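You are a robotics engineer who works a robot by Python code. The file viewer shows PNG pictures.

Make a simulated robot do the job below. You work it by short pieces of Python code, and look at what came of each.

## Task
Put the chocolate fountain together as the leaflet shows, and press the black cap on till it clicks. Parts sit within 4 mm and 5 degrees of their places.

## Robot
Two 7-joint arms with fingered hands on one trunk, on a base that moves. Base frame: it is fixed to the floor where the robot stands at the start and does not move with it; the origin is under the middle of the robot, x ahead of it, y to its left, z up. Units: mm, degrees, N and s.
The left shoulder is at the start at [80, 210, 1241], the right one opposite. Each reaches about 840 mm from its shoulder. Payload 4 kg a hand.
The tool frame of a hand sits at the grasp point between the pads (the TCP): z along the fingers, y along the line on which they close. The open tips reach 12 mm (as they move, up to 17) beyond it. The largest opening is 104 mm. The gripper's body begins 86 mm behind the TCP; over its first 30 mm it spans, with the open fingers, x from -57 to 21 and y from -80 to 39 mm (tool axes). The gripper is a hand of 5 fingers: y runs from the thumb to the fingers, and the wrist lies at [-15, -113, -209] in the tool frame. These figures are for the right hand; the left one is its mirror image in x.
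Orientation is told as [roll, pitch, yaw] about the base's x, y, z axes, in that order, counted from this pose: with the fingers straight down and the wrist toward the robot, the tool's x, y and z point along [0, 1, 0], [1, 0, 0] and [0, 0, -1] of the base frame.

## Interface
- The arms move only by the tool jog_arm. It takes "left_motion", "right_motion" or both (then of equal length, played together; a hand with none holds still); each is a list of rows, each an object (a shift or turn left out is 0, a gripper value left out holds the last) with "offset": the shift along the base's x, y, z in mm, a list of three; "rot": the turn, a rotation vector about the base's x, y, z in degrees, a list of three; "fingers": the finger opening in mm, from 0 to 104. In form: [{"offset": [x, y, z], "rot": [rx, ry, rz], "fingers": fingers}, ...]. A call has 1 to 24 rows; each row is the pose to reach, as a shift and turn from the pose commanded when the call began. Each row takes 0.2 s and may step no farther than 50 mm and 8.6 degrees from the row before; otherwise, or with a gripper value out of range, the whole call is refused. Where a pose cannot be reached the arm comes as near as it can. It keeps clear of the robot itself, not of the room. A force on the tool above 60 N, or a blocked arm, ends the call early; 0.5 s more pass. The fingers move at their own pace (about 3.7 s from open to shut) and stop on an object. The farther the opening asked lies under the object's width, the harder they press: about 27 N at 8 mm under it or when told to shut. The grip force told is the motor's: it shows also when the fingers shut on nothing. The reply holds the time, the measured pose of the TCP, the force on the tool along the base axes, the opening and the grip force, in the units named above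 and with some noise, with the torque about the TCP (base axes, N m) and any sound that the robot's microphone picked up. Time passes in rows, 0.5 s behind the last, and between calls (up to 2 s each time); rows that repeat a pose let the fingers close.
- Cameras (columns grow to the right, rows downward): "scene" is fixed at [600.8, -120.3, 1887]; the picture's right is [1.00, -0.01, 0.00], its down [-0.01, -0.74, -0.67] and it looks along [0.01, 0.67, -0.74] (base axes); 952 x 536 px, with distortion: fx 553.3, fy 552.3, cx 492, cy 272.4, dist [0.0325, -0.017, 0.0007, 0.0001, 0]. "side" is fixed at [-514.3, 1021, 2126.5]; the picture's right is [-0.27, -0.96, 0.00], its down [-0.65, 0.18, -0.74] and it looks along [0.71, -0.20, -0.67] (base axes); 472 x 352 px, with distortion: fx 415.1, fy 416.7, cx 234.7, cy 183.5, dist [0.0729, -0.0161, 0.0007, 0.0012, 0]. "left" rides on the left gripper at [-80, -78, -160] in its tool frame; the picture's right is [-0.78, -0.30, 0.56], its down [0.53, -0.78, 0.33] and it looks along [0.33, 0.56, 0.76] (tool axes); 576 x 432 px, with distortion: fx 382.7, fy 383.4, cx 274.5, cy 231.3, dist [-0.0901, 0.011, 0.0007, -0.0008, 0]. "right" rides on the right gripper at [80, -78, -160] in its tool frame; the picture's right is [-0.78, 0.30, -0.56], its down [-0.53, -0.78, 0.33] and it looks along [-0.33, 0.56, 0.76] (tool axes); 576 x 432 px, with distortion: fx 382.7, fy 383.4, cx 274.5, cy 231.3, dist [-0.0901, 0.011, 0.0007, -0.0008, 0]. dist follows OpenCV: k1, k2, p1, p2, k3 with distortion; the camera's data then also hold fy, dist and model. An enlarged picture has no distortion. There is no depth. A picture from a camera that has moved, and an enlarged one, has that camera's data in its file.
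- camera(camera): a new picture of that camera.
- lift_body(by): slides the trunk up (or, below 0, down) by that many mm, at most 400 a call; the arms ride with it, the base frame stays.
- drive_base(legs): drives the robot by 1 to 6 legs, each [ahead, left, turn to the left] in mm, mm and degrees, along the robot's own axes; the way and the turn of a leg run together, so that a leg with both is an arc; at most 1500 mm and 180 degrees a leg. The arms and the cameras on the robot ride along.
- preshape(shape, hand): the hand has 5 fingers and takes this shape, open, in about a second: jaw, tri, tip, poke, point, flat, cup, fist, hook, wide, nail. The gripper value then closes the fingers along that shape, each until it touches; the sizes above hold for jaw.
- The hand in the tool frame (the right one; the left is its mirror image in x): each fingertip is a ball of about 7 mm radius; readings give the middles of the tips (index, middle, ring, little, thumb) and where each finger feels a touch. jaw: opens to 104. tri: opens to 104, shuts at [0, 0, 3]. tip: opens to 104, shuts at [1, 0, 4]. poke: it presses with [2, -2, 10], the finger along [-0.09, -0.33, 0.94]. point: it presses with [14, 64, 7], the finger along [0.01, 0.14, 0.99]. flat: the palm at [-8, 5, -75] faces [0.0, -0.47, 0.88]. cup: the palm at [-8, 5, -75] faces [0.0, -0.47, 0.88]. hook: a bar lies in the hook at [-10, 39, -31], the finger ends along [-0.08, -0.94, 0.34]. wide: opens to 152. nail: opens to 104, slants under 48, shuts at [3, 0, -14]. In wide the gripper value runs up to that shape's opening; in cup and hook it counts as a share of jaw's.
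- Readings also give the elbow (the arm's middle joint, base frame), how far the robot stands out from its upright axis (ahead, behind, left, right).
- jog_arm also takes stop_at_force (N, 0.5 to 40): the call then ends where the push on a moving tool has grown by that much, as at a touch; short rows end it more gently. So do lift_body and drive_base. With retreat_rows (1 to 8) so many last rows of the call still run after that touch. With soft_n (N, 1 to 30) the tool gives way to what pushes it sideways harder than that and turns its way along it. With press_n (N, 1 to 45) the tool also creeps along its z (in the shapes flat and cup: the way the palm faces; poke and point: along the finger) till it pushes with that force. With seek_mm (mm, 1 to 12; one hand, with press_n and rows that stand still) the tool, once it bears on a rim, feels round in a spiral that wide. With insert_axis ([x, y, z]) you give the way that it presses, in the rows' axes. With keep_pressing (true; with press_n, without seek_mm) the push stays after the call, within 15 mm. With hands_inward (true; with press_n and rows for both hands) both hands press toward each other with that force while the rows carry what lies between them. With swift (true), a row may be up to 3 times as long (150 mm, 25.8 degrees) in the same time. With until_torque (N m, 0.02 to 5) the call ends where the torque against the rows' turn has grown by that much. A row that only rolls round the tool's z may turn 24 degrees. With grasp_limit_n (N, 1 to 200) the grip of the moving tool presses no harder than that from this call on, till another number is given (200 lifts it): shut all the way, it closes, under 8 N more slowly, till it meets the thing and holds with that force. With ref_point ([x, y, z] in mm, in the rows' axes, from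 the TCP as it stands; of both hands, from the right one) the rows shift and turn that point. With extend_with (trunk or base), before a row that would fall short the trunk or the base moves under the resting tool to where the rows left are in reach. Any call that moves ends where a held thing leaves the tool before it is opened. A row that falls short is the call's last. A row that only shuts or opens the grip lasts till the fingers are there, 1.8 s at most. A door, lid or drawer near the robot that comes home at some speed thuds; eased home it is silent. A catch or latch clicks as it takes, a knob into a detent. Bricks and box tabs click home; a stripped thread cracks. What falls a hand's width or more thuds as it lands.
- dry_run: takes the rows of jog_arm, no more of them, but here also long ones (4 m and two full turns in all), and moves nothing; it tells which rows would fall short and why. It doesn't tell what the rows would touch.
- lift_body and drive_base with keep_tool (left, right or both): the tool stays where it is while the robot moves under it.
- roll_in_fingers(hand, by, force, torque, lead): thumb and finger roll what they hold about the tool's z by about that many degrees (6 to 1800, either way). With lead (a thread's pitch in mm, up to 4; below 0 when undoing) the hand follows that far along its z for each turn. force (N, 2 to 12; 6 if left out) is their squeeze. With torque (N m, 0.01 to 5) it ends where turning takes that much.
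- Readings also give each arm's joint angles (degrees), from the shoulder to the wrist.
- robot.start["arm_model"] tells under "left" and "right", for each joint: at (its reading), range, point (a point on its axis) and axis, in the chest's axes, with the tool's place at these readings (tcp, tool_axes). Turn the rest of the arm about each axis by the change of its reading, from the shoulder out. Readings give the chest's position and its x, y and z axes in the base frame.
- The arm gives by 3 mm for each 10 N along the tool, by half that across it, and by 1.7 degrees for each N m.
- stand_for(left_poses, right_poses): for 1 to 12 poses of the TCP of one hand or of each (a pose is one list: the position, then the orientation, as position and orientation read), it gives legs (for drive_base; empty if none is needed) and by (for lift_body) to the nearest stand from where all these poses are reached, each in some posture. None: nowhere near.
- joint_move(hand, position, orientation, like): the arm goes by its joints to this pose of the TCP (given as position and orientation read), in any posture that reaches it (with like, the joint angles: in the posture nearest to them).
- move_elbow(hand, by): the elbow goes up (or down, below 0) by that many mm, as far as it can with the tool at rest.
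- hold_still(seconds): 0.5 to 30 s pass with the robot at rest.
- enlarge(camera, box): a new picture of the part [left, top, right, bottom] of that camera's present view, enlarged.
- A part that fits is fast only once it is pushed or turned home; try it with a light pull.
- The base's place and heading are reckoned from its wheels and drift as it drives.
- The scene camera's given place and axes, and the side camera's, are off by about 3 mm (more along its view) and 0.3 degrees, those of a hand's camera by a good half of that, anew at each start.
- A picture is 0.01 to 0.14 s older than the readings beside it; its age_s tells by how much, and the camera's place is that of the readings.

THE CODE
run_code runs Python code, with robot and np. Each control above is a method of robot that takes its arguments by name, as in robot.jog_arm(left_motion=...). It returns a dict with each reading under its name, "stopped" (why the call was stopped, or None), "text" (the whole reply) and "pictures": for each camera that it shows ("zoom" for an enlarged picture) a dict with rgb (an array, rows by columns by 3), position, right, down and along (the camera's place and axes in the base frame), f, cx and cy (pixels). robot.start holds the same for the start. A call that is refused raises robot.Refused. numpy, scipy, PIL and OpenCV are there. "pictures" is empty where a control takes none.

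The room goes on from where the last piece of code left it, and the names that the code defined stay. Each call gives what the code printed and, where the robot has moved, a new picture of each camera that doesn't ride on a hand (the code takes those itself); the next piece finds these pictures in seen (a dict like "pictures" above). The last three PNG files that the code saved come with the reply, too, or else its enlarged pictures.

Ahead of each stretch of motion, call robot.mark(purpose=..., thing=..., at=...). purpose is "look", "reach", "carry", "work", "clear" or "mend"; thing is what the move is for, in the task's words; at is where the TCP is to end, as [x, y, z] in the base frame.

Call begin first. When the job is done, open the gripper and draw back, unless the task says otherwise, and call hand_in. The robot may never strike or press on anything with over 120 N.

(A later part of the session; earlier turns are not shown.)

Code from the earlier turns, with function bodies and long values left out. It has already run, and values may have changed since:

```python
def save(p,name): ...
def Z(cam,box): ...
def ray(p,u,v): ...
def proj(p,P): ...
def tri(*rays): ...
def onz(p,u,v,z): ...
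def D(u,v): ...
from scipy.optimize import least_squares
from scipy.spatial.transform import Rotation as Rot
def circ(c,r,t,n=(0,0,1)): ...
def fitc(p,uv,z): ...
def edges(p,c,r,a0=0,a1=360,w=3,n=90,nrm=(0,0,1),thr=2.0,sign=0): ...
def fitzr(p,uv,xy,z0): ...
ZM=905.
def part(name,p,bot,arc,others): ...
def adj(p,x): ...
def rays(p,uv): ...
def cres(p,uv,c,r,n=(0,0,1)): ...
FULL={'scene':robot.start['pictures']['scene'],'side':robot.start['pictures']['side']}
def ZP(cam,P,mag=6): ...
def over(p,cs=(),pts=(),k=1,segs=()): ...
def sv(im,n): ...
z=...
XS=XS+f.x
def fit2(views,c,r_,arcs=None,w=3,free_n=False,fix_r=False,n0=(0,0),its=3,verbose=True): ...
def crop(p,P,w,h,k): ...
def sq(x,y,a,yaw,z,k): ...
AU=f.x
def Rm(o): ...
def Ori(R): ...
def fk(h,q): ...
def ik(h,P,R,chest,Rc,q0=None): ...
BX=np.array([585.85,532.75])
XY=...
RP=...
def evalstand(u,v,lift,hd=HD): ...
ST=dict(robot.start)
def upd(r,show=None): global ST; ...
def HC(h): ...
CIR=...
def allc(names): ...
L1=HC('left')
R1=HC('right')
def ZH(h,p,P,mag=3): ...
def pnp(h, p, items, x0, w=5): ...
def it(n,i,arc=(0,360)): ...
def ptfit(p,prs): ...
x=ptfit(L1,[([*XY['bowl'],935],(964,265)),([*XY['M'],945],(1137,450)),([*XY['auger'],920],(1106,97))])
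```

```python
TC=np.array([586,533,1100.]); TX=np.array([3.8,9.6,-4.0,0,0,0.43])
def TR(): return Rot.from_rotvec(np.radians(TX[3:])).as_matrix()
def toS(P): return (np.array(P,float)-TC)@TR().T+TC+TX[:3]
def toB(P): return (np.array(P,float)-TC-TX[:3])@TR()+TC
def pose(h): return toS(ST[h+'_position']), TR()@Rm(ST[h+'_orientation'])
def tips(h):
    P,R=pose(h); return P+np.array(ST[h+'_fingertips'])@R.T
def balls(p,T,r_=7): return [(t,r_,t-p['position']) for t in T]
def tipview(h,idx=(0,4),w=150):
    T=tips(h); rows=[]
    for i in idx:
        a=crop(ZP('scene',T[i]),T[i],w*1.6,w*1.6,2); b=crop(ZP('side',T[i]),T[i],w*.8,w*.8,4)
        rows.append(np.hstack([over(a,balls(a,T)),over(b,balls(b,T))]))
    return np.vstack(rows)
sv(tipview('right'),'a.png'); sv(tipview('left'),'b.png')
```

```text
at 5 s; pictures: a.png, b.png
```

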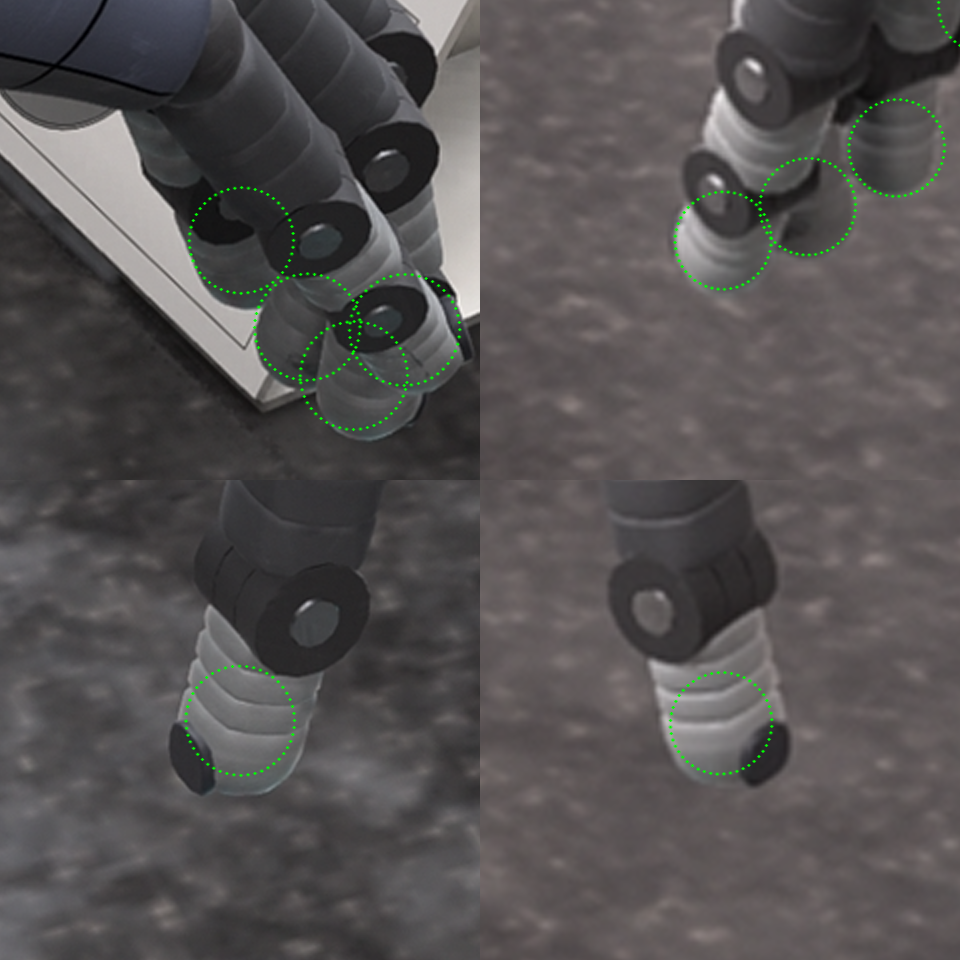

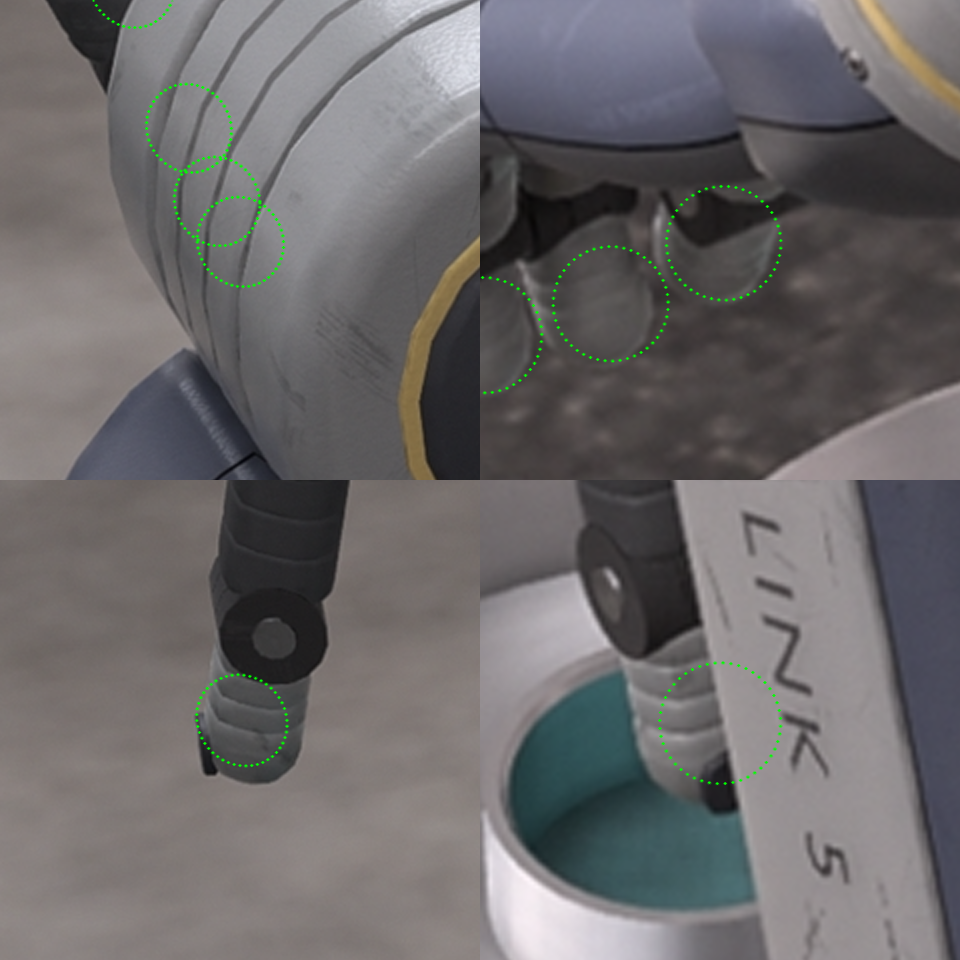

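```python
TX=np.array([5.2,10.0,-4.3,0,0,0.35])
from scipy.spatial.transform import Slerp
from scipy.ndimage import gaussian_filter1d
def plan(h,wps,blend=25):
    # wps: (position in scene frame, orientation or matrix or None); returns dense path
    P0=np.array(ST[h+'_position'],float); R0=Rm(ST[h+'_orientation']); Ps=[P0]; Rs=[R0]
    for p,o in wps:
        Ps.append(toB(p)); Rs.append(Rs[-1] if o is None else TR().T@(np.array(o) if np.ndim(o)==2 else Rm(o)))
    rv=np.degrees([Rot.from_matrix(R@R0.T).as_rotvec() for R in Rs]); X=np.c_[np.array(Ps)-P0,rv*5.8]
    d=[X[0]]
    for i in range(1,len(X)-1):
        a,b,c=X[i-1],X[i],X[i+1]; la,lc=np.linalg.norm(a-b),np.linalg.norm(c-b); bl=blend[i-1] if np.ndim(blend) else blend
        A_=b+(a-b)/la*min(bl,la*(.95 if i==1 else .5)); C_=b+(c-b)/lc*min(bl,lc*(.95 if i==len(X)-2 else .5))
        for t in np.linspace(0,1,12): d.append((1-t)**2*A_+2*t*(1-t)*b+t*t*C_)
    d.append(X[-1]); d=np.array(d); dd=np.diff(d,axis=0)
    s=np.r_[0,np.cumsum(np.maximum(np.linalg.norm(dd[:,:3],axis=1),np.linalg.norm(dd[:,3:],axis=1))+1e-9)]
    return d,s
def prof(n):
    w=np.minimum(1,np.minimum((np.arange(n)+.7)/2.5,(np.arange(n)[::-1]+.5)/3.0)); return np.cumsum(w)/w.sum(), w.max()/w.sum()
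def nrows(Lg,step):
    n=1
    while prof(n)[1]*Lg>step: n+=1
    return n
def mk(h,wps,fingers=None,step=42,n=None,blend=25,ffrom=0.0):
    d,s=plan(h,wps,blend); n=n or nrows(s[-1],step); rows=[]
    for u in prof(n)[0]:
        x=np.array([np.interp(u*s[-1],s,d[:,k]) for k in range(6)])
        row={'offset':[float(v) for v in x[:3]],'rot':[float(v) for v in x[3:]/5.8]}
        if fingers is not None and u>=ffrom: row['fingers']=float(fingers)
        rows.append(row)
    return rows
def brief(h,r=None):
    P,R=pose(h); s=''
    if r is not None:
        s=' | '.join(l for l in r['text'].split('\n') if not l.startswith(('chest','stands','trunk','robot x','left_','right_')) or 'touch' in l or 'feel' in l or 'mean' in l)
    print(h,'S',P.round(1),Ori(R).round(1),'F',ST[h+'_wrist_force'],'T',ST[h+'_torque'],'gap',ST[h+'_finger_gap'],'grip',ST[h+'_grip_force'],s)
def go(h,wps,fingers=None,step=42,n=None,blend=25,ffrom=0.0,**kw):
    r=upd(robot.jog_arm(**{h+'_motion':mk(h,wps,fingers,step,n,blend,ffrom)},**kw)); brief(h,r); return r
def both(l,r_,dry=False,**kw):
    n=max(len(mk('left',**l)),len(mk('right',**r_))); a=dict(left_motion=mk('left',n=n,**l),right_motion=mk('right',n=n,**r_))
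    if dry: print(n,robot.dry_run(**a)['text']); return
    r=upd(robot.jog_arm(**a,**kw)); brief('left'); brief('right',r); return r
def mark(p,t,at): robot.mark(purpose=p,thing=t,at=[float(round(v,1)) for v in toB(at)])
l=dict(wps=[([*(XY['bowl']+[-15,5]),1080],[0,0,10]),([*XY['bowl'],985],[0,0,10])],fingers=88,blend=80)
rr=dict(wps=[([770,330,1220],[0,0,40])])
both(l,rr,dry=True)
```

```text
15 every row is in reach
left fingertips at the last pose, as now bent (base frame): [[729.0, 763.0, 987.0], [727.0, 780.0, 986.0], [725.0, 797.0, 990.0], [720.0, 811.0, 1009.0], [613.0, 749.0, 988.0]]
right fingertips at the last pose, as now bent (base frame): [[804.0, 357.0, 1223.0], [815.0, 345.0, 1222.0], [826.0, 332.0, 1226.0], [834.0, 319.0, 1245.0], [717.0, 278.0, 1224.0]]
at 5 s; pictures: scene, side
```

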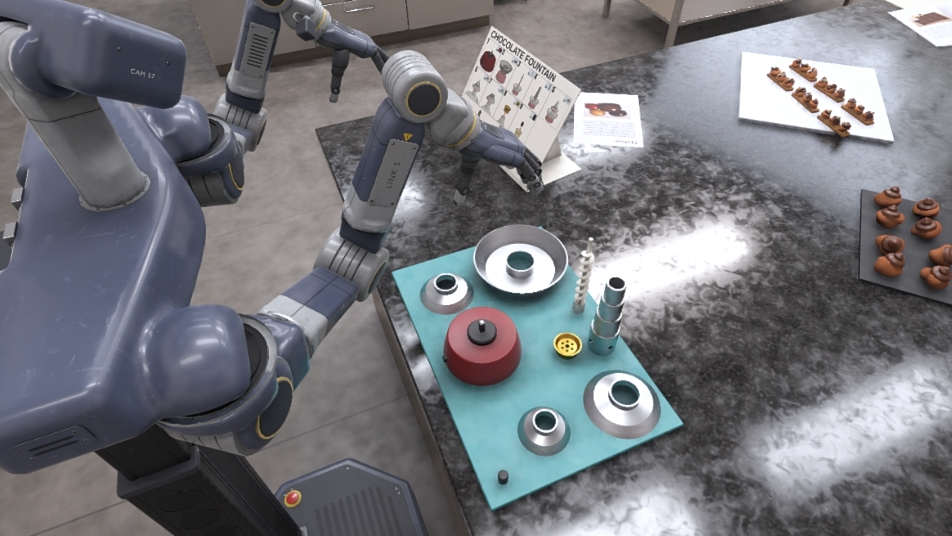

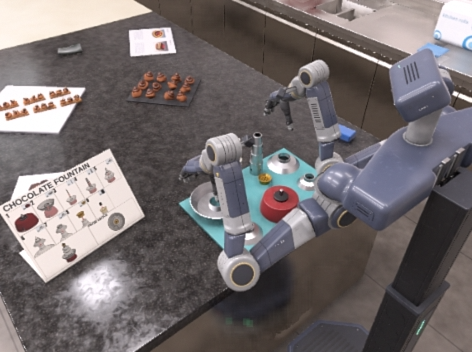

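```python
mark('reach','bowl',[*XY['bowl'],933])
upd(robot.preshape(shape='tri',hand='left')); print(ST['left_fingertips'])
r=both(l,rr); print(r['text'])
L2=HC('left')
def camS(p,x=None):
    q=dict(p); q['position']=toS(p['position'])
    for k in('right','down','along'): q[k]=TR()@p[k]
    return q
x0=np.r_[toS(L2['position'])-L2['position'],TX[3:]]; print(x0.round(2))
xl2,_=pnp('left',L2,[it('bowl',2),it('bowl',0,(-120,0)),it('bowl',1,(-130,-10))],x0,w=8)
p=adj(L2,xl2); sv(over(p,allc(['bowl'])+balls(p,tips('left')),k=2),'a.png'); sv(tipview('left'),'b.png')
```

```text
[[-8.5, 58.4, 2.8], [8.5, 58.2, 3.6], [25.4, -7.8, -50.1], [36.7, -8.0, -56.0], [-0.6, -60.0, 1.9]]
left S [675.3 770.4 985.8] [-0.4 -0.1 10.5] F [0.1, 0.1, -0.2] T [-0.02, 0.02, 0.0] gap 87.5 grip 0.0 
right S [ 768.8  328.6 1219.3] [ 0.2  0.  39.8] F [0.1, 0.3, 0.9] T [-0.02, -0.02, 0.01] gap 103.8 grip 0.0 time: 10.1 | left joints allow a turn about the tool's z of: [70.0, -110.0] | right joints allow a turn about the tool's z of: [160.0, -110.0]
time: 10.1
left_position: [671.5, 759.9, 990.1]
left_orientation: [-0.4, -0.1, 10.1]
left_wrist_force: [0.1, 0.1, -0.2]
left_torque: [-0.02, 0.02, 0.0]
left_finger_gap: 87.5
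left_grip_force: 0.0
left_shape: tri
left_fingertips: [[-9.2, 51.1, 4.1], [8.2, 52.4, 2.7], [24.7, -7.0, -54.9], [35.9, -8.5, -61.0], [0.6, -52.5, 3.4]]
left_joint angles: [38.8, 55.1, -73.5, 68.7, 43.3, -54.2, 14.6]
left_elbow: [255.2, 777.4, 1183.5]
right_position: [762.3, 317.5, 1223.6]
right_orientation: [0.2, 0.0, 39.4]
right_wrist_force: [0.1, 0.3, 0.9]
right_torque: [-0.02, -0.02, 0.01]
right_finger_gap: 103.8
right_grip_force: 0.0
right_shape: jaw
right_fingertips: [[6.4, 58.3, 2.6], [-11.4, 59.5, 4.6], [-27.5, 58.1, 0.3], [-42.5, 56.6, -18.9], [0.1, -59.1, 1.9]]
right_joint angles: [-28.5, 77.8, 61.9, 94.8, -41.2, -105.3, -62.4]
right_elbow: [486.5, 405.6, 1291.8]
left joints allow a turn about the tool's z of: [70.0, -110.0]
right joints allow a turn about the tool's z of: [160.0, -110.0]
trunk travel left (down, up): [-737.0, 103.0]
robot x, y, heading: [165.4, 331.2, 22.4]
stands out: [712.0, 270.0, 454.0, 347.0]
chest position: [165.8, 334.5, 1361.7]
chest axes: [[0.9224, 0.3862, -0.0031], [-0.3862, 0.9224, -0.0006], [0.0026, 0.0018, 1.0]]
[ 4.38 10.13 -4.3   0.    0.    0.35]
left [ 5.    9.98 -4.6  -0.03 -0.05  0.35] [(8, 0.28), (13, 0.81)]
at 10 s; pictures: scene, side, a.png, b.png
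```

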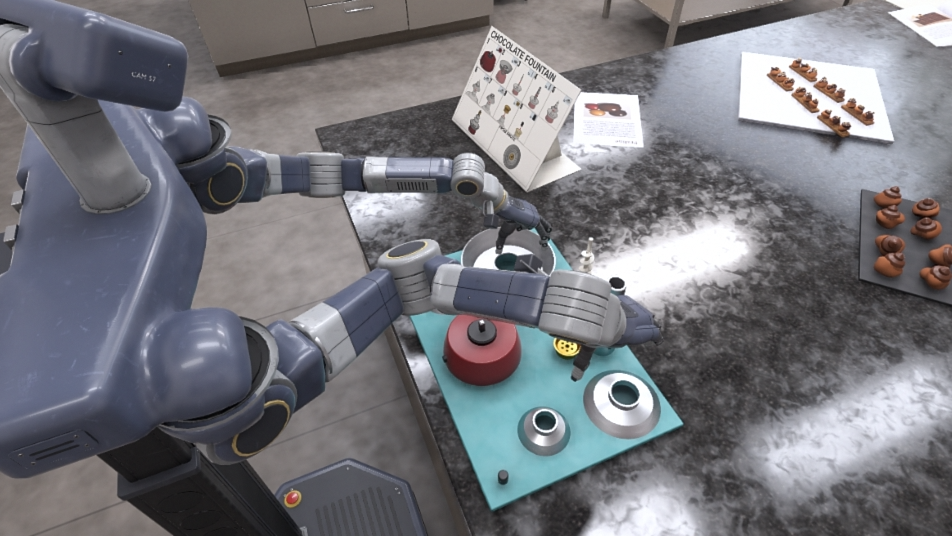

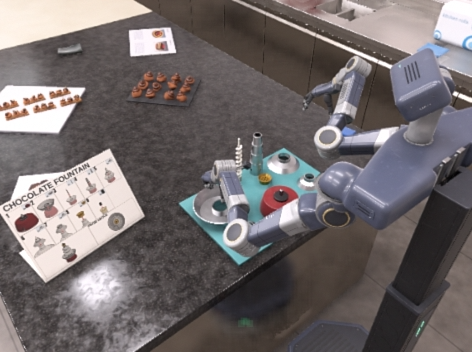

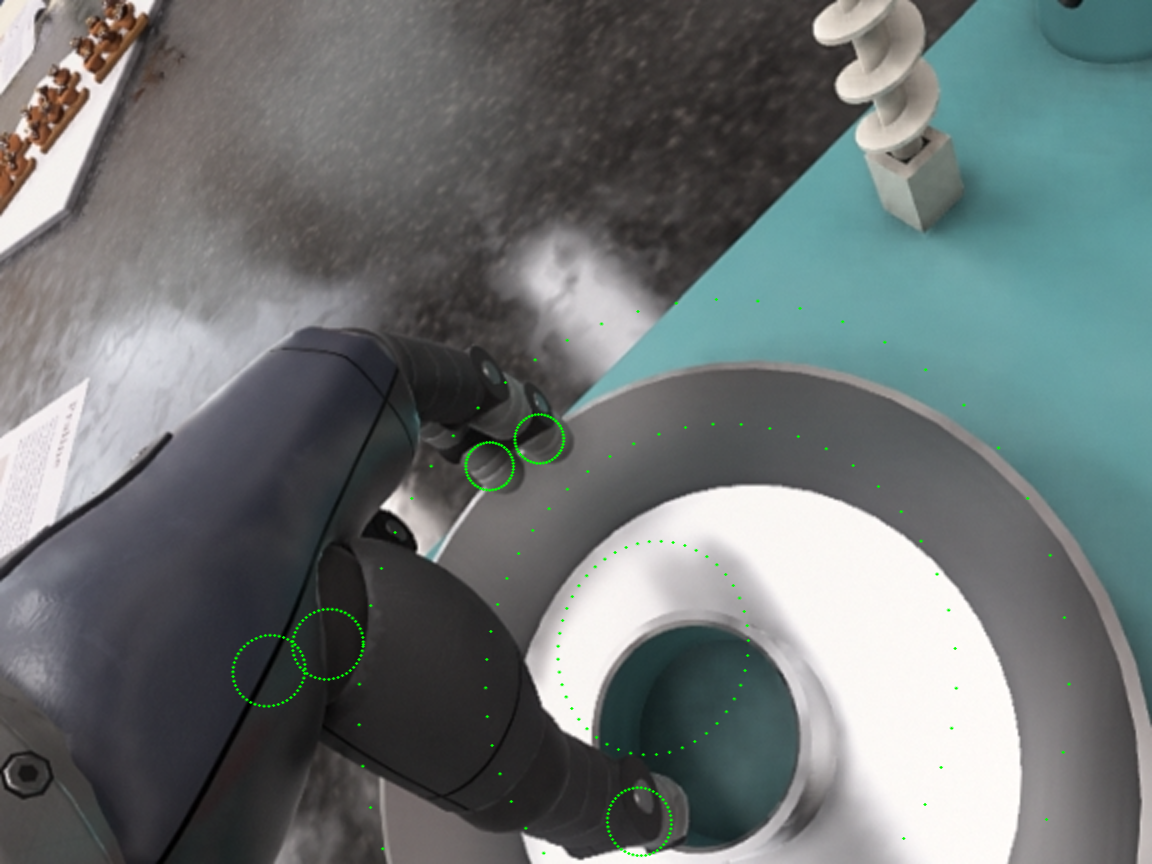

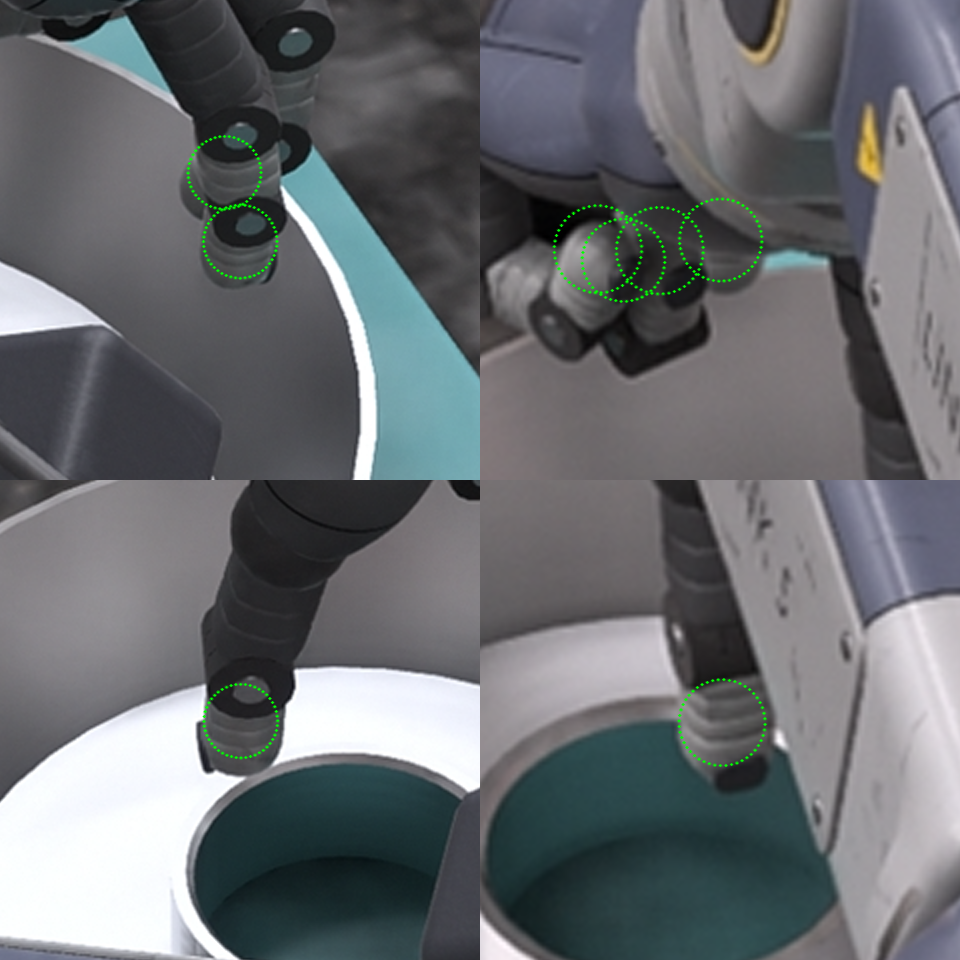

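```python
p=camS(L2); c=onz(p,697/2,737/2,935); print(c)
V=[ZP('scene',c),ZP('side',c)]
xh=fit2([p],c,32,[(-100,60)],w=5,fix_r=True)
xb=fit2(V,c,32,[(30,200),(-20,200)],w=6,fix_r=True)
xb2=fit2(V,[*xb[:2],908],82.7,[(20,170),(-20,80)],w=4,fix_r=True)
XY['bowl']=xb[:2].copy()
sv(np.hstack([over(V[0],allc(['bowl']))[:528],over(V[1],allc(['bowl']),k=1.5)]),'a.png')
sv(over(p,allc(['bowl'])+[([*XY['tower'],905],29.7)],[sq(*AU[:4],z,k) for z in AU[4:] for k in range(4)],k=2),'b.png')
z=Z('scene',[380,210,700,520]); d=adj(Z('side',[175,125,355,270]),XS)
ex=[([*XY['cap'],905],9.5),([*BX,987],27)]
sv(np.hstack([over(z,allc(CIR)+ex,[[*XY['auger'],1131]])[:528,150:800],over(d,allc(CIR)+ex,[[*XY['auger'],1131]],k=1.5)]),'c.png')
```

```text
[643.8433469  763.16103512 935.        ]
[646.55 766.22 933.31  32.  ] tilt [-0.  0.] [57] res 0.07
[645.31 765.84 932.57  32.  ] tilt [ 0. -0.] [47, 41] res 0.48
[645.54 766.51 908.09  82.7 ] tilt [ 0. -0.] [53, 58] res 0.19
Traceback (most recent call last):
  File "code17", line 7, in <module>
    sv(np.hstack([over(V[0],allc(['bowl']))[:528],over(V[1],allc(['bowl']),k=1.5)]),'a.png')
       ~~~~~~~~~^^^^^^^^^^^^^^^^^^^^^^^^^^^^^^^^^^^^^^^^^^^^^^^^^^^^^^^^^^^^^^^^^^^
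ValueError: all the input array dimensions except for the concatenation axis must match exactly, but along dimension 0, the array at index 0 has size 528 and the array at index 1 has size 526
at 10 s; pictures: 092_zoom.png, 093_zoom.png
```

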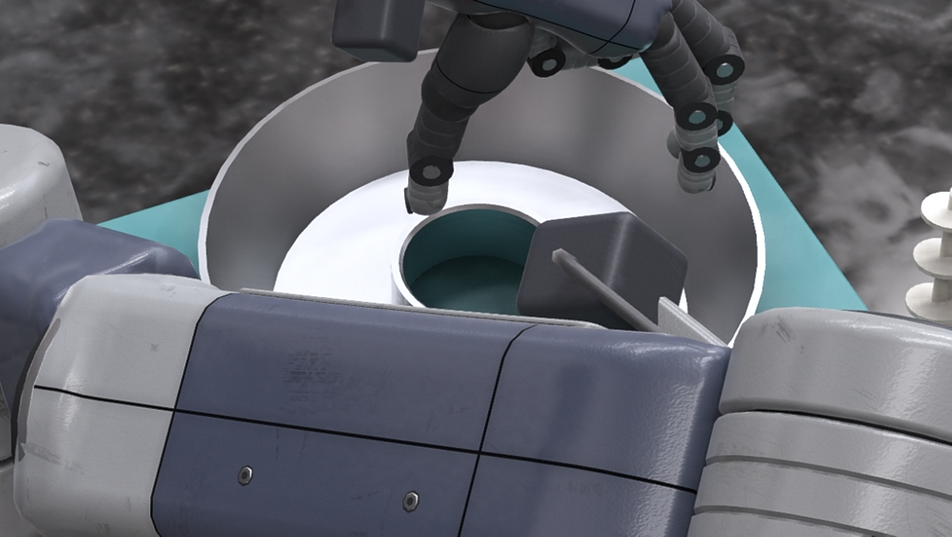

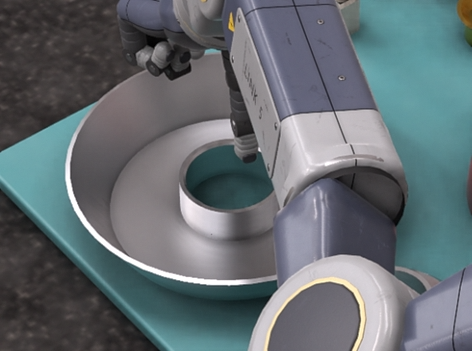

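```python
XY['bowl']=np.array([645.55,766.5])
def hs(*ims):
    H=max(i.shape[0] for i in ims); return np.hstack([np.pad(i,((0,H-i.shape[0]),(0,0),(0,0))) for i in ims])
sv(over(p,allc(['bowl'])+[([*XY['tower'],905],29.7)],[sq(*AU[:4],z,k) for z in AU[4:] for k in range(4)],k=2),'b.png')
def overview(names,n='c.png'):
    z=Z('scene',[380,210,700,520]); d=adj(Z('side',[175,125,355,270]),XS)
    ex=[([*XY['cap'],905],9.5)]
    sv(hs(over(z,allc(names)+ex,[[*XY['auger'],1131],[*BX,1015]])[:,150:800],over(d,allc(names)+ex,[[*XY['auger'],1131],[*BX,1015]],k=1.5)),n)
overview(CIR)
```

```text
at 10 s; pictures: b.png, c.png
```

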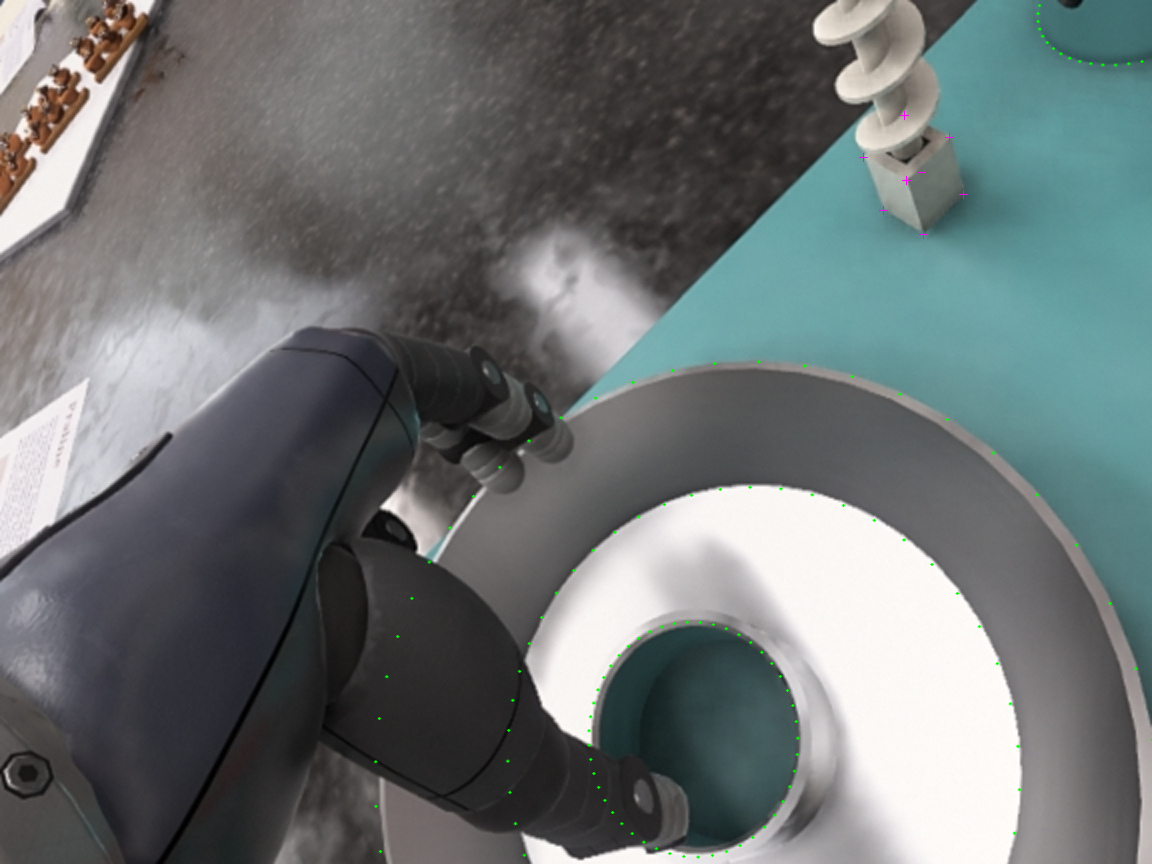

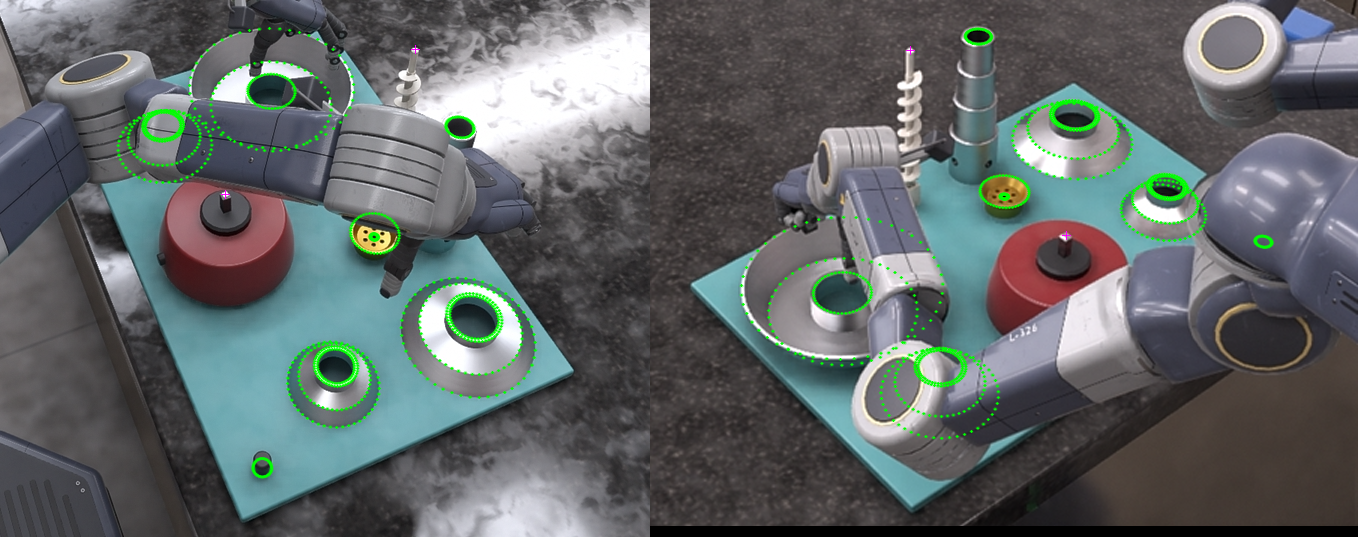

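```python
def chest(): return np.array(ST['chest position']),np.array(ST['chest axes']).T
def ikS(h,p,o,q0=None):
    c,Rc=chest(); q,e=ik(h,toB(p),TR().T@(np.array(o) if np.ndim(o)==2 else Rm(o)),c,Rc,np.array(q0 if q0 is not None else [40,60,-50,100,50,-95,20.],float))
    J=fk(h,q)[2]@Rc.T+c; return q,e,toS(J[3]),toS(J[5])
for k,p_ in {**{'wait':[760,290,1200,0,0,40]},**RP}.items():
    q,e,el,wr=ikS('right',p_[:3],p_[3:]); print(k,q.round(),round(e,1),el.round(),wr.round(),proj(FULL['scene'],[el,wr]).round().tolist())
print(proj(FULL['scene'],[[*BX,1000],[*BX,1250]]))
```

```text
wait [ 59.  69. -58.  99.  64. -87.   9.] 0.0 [ 541.    2. 1239.] [ 683.  205. 1409.] [[432.0, 611.0], [569.0, 346.0]]
tow [ 10.  69. -57.  50.  44. -63.  15.] 0.0 [ 600.  222. 1240.] [ 761.  469. 1299.] [[489.0, 411.0], [596.0, 242.0]]
towhi [  13.  114.  -57.   83.   79. -104.   53.] 0.0 [ 604.  210. 1467.] [ 509.  448. 1624.] [[493.0, 308.0], [398.0, 34.0]]
towP [ 20.  89. -84. 106.  56. -83.  70.] 0.0 [ 627.  174. 1349.] [ 509.  448. 1381.] [[514.0, 403.0], [421.0, 211.0]]
L [ 38.  35. -50.  57.  56. -31.  23.] 0.0 [ 478.  121. 1104.] [ 746.  256. 1079.] [[399.0, 530.0], [584.0, 440.0]]
Lhi [ 24.  71. -65. 123.  34. -96. 115.] 0.0 [ 607.  155. 1251.] [ 472.  374. 1407.] [[495.0, 458.0], [385.0, 235.0]]
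LP [-14.   0. -17. 115. -10. -60.  70.] 0.0 [ 316.  162. 1057.] [ 472.  374. 1201.] [[293.0, 512.0], [405.0, 332.0]]
S [ 38.  12. -38.  96.  17. -69. -16.] 0.0 [ 367.  153. 1060.] [ 625.  273. 1155.] [[326.0, 517.0], [507.0, 407.0]]
crown [ 12.  44. -55.  59.  23. -53.  20.] 0.0 [ 526.  200. 1133.] [ 686.  454. 1139.] [[436.0, 463.0], [540.0, 315.0]]
cap [ 35. -10. -11. 110.  23. -72. -43.] 0.0 [ 253.  189. 1066.] [ 546.  181. 1134.] [[252.0, 492.0], [450.0, 476.0]]
capP [ 19.  98. -74. 103.  67. -89.  66.] 0.0 [ 625.  180. 1392.] [ 509.  448. 1459.] [[513.0, 377.0], [415.0, 164.0]]
[[481.77983714 326.17357017]
 [479.69533794 235.79067378]]
at 10 s; pictures: none, as the robot has not moved
```

```python
W=[790,310,1210]
q,e,el,wr=ikS('right',W,[0,0,40])
mark('clear','room over the fountain base for the bowl',W)
try:
    r=upd(robot.joint_move(hand='right',position=[float(v) for v in toB(W)],orientation=[0,0,40],like=[float(v) for v in q])); brief('right',r); print(ST['right_joint angles'],ST['right_elbow'])
except robot.Refused as ex: print(ex)
V=[ZP('scene',[*XY['bowl'],930]),ZP('side',[*XY['bowl'],930])]
xb2=fit2(V,[*XY['bowl'],908],82.7,[(20,170),(-20,80)],w=4,fix_r=True)
xb=fit2(V,[*XY['bowl'],935],32,[(180,360),(80,170)],w=3,fix_r=True)
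brief('left'); overview(CIR)
```

```text
right S [ 790.7  310.2 1209.4] [ 0.   0.1 40.1] F [0.3, 0.9, -0.5] T [-0.01, -0.01, 0.01] gap 103.8 grip 0.1 time: 15.1
[54.2, 74.3, -59.1, 90.8, 65.9, -83.3, 9.1] [551.6, 5.1, 1273.1]
[645.56 766.43 908.15  82.7 ] tilt [ 0. -0.] [56, 60] res 0.18
[645.55 766.26 935.33  32.  ] tilt [-0.  0.] [60, 48] res 0.09
left S [675.5 769.5 985.4] [-0.4 -0.1 10.4] F [0.7, 0.0, -0.3] T [0.01, 0.05, -0.01] gap 87.5 grip 0.0
at 15 s; pictures: scene, side, c.png
```

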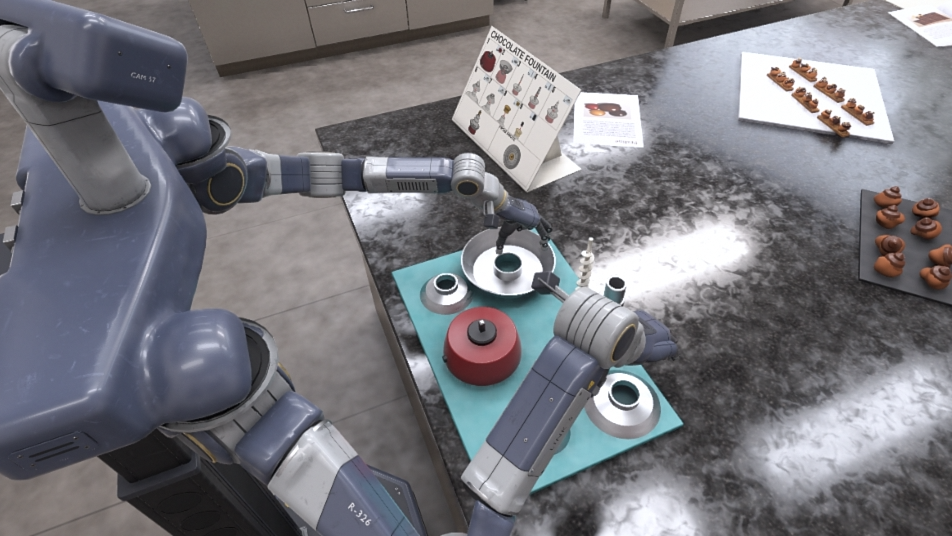

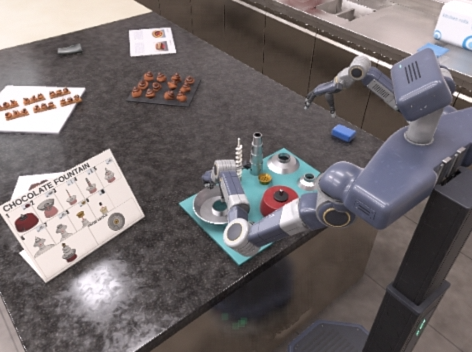

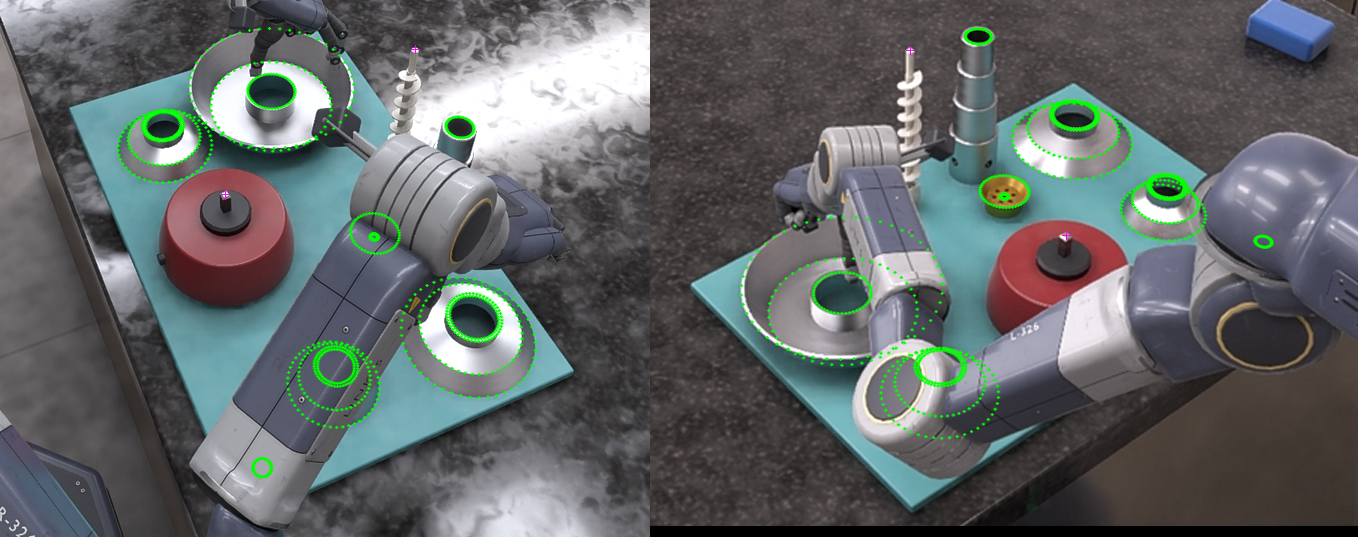

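```python
XY['bowl']=np.array([645.55,766.4])
mark('reach','bowl',[*XY['bowl'],927])
go('left',[([*XY['bowl'],962],[0,0,10]),([*XY['bowl'],927],[0,0,10])],step=22,blend=14)
def look(h,P,cs=(),pts=(),n='a.png',tp=True,k=1):
    V=[ZP('scene',P),ZP('side',P)]; p=camS(HC(h)); T=tips(h)[[0,1,4]] if tp else []
    a=crop(V[0],P,520/k,520/k,k); b=crop(V[1],P,260/k,260/k,2*k)
    sv(hs(over(a,list(cs)+balls(a,T),pts),over(b,list(cs)+balls(b,T),pts),over(p,list(cs),pts,k=1.2)),n); return V+[p]
V=look('left',[*XY['bowl'],935],allc(['bowl']))
```

```text
left S [643.6 767.3 925.8] [ 0.2 -0.1  9.9] F [0.5, 0.7, -0.1] T [0.01, -0.01, 0.01] gap 87.5 grip 0.0 time: 16.8 | left joints allow a turn about the tool's z of: [80.0, -120.0]
at 17 s; pictures: scene, side, a.png
```

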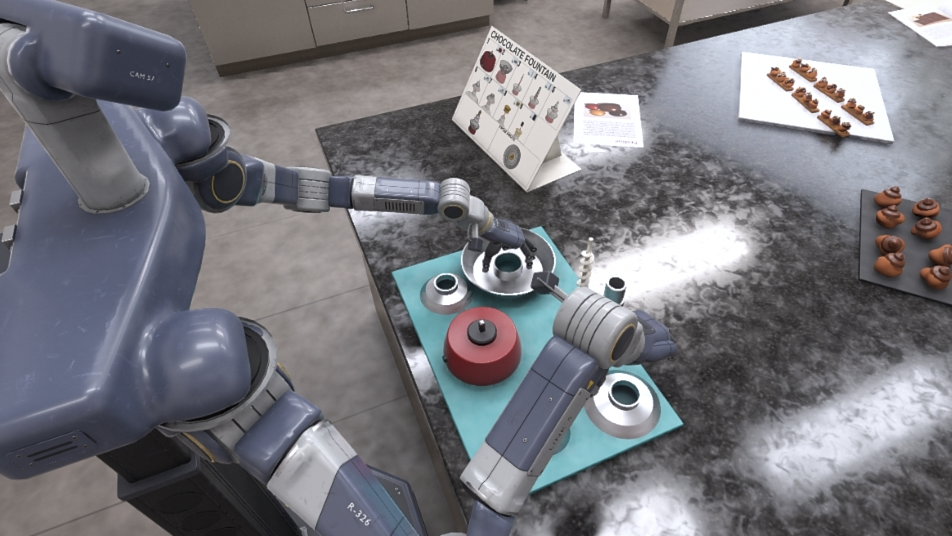

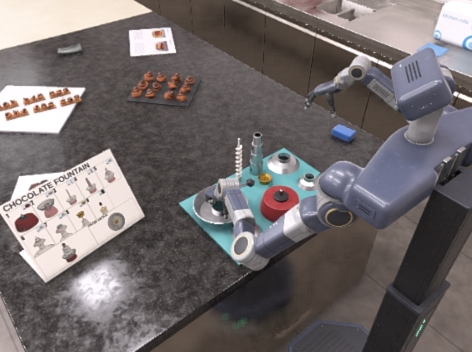

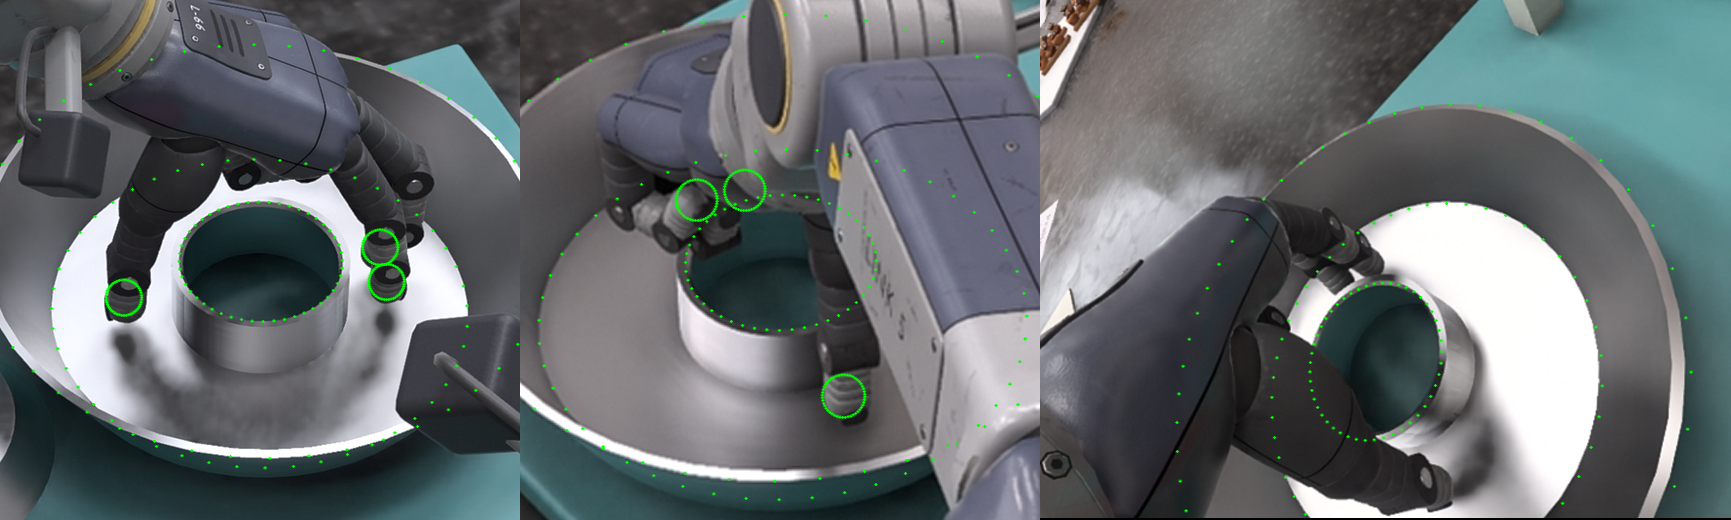

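```python
def grip(h,f,P=None,n=2,**kw):
    off=[0,0,0] if P is None else [float(v) for v in toB(P)-np.array(ST[h+'_position'])]
    r=upd(robot.jog_arm(**{h+'_motion':[{'offset':off,'fingers':f}]*n},**kw)); brief(h,r); print(ST[h+'_fingertips']); return r
r=grip('left',58,[*XY['bowl'],926.5]); print([k for k in r.keys() if k not in robot.start])
V=look('left',[*XY['bowl'],935],allc(['bowl']))
xb=fit2(V[:2],[*XY['bowl'],935],32,[(180,360),(80,170)],w=3,fix_r=True)
```

```text
left S [645.9 766.8 927.8] [ 0.2 -0.1  9.8] F [0.6, -0.2, 0.5] T [0.02, -0.01, -0.02] gap 62.3 grip 11.0 time: 18.3 | left_touch: [[-8.5, 33.9, 4.1], [8.6, 34.1, 4.3], -, -, [0.5, -35.4, 3.7]] | left joints allow a turn about the tool's z of: [80.0, -120.0]
[[-9.3, 38.1, 3.8], [9.3, 38.7, 4.0], [25.0, -7.9, -62.4], [36.1, -7.2, -67.6], [0.6, -39.4, 3.2]]
['left_touch', "left joints allow a turn about the tool's z of"]
[645.75 768.42 933.05  32.  ] tilt [-0. -0.] [60, 60] res 0.2
at 18 s; pictures: scene, side, a.png
```

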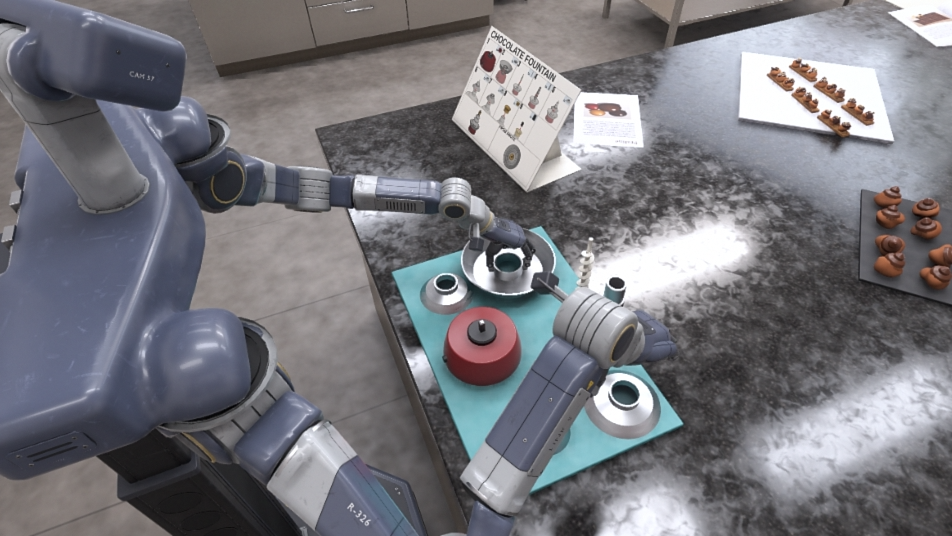

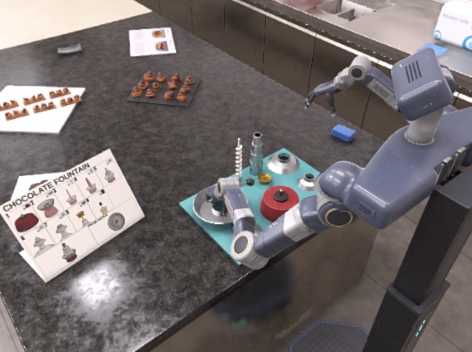

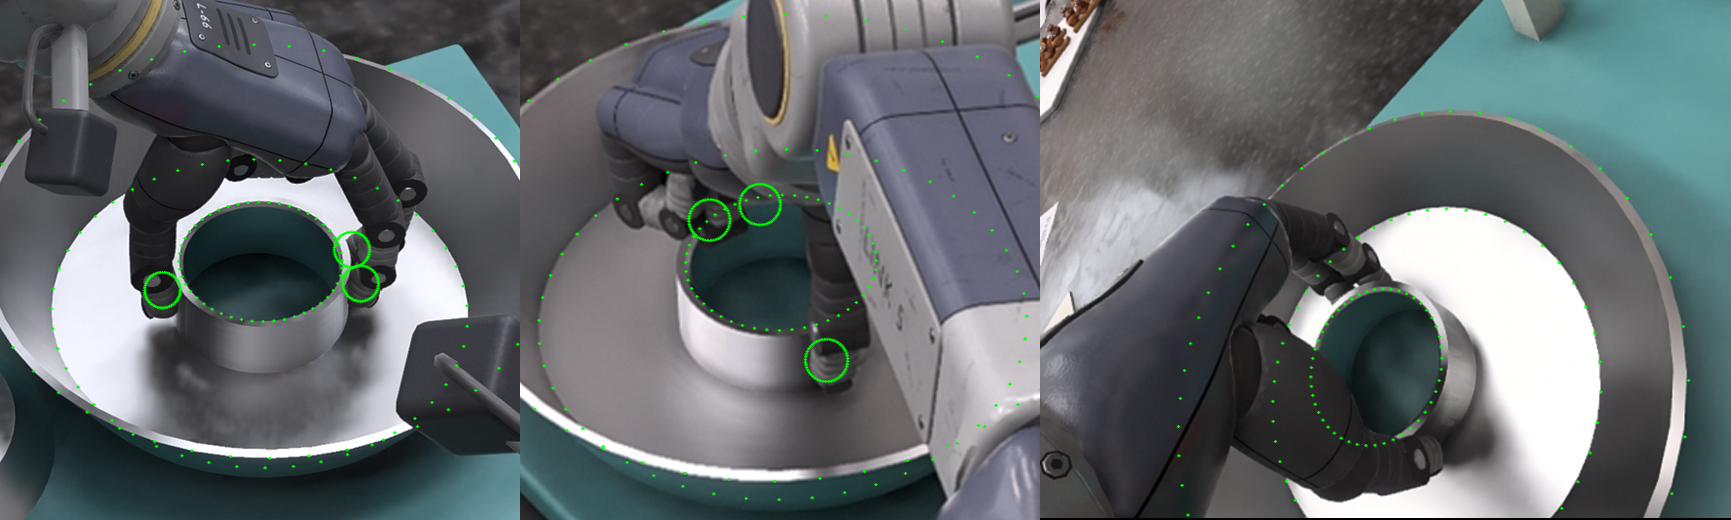

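```python
mark('carry','bowl onto the base',[*BX,998])
P,_=pose('left')
go('left',[([P[0],P[1],1062],[0,0,10]),([*BX,1062],[0,0,10]),([*BX,1019],[0,0,10])],fingers=54,step=34,blend=[45,20])
print(ST['left_fingertips'],ST['left_elbow'])
P,R=pose('left'); c=P+R@[0,-.2,22.8]
def at(n,c,nrm=(0,0,1)): return [(np.array(c)+np.array(nrm)/np.linalg.norm(nrm)*h,r_,nrm) for h,r_ in CIR[n]]
V=look('left',c+[0,0,30],at('bowl',c),[[*BX,1015]])
fit2(V[:2],c+[0,0,30],32,[(180,360),(80,170)],w=3,fix_r=True);
```

```text
left S [ 587.   531.4 1017.7] [0.1 0.3 9.9] F [-0.1, -0.4, -2.6] T [0.0, -0.02, 0.01] gap 59.6 grip 18.9 time: 21.8 | left_touch: [[-7.7, 32.5, 4.2], [9.2, 33.0, 4.1], -, -, [0.6, -35.3, 3.4]] | left joints allow a turn about the tool's z of: [210.0, -50.0]
[[-9.8, 35.3, 4.3], [9.3, 37.3, 4.3], [24.6, -4.4, -66.1], [37.1, -4.9, -71.0], [0.6, -39.4, 3.2]] [274.7, 737.1, 1156.6]
[ 586.79  530.68 1025.77   32.  ] tilt [-0. -0.] [36, 26] res 0.51
at 22 s; pictures: scene, side, a.png
```

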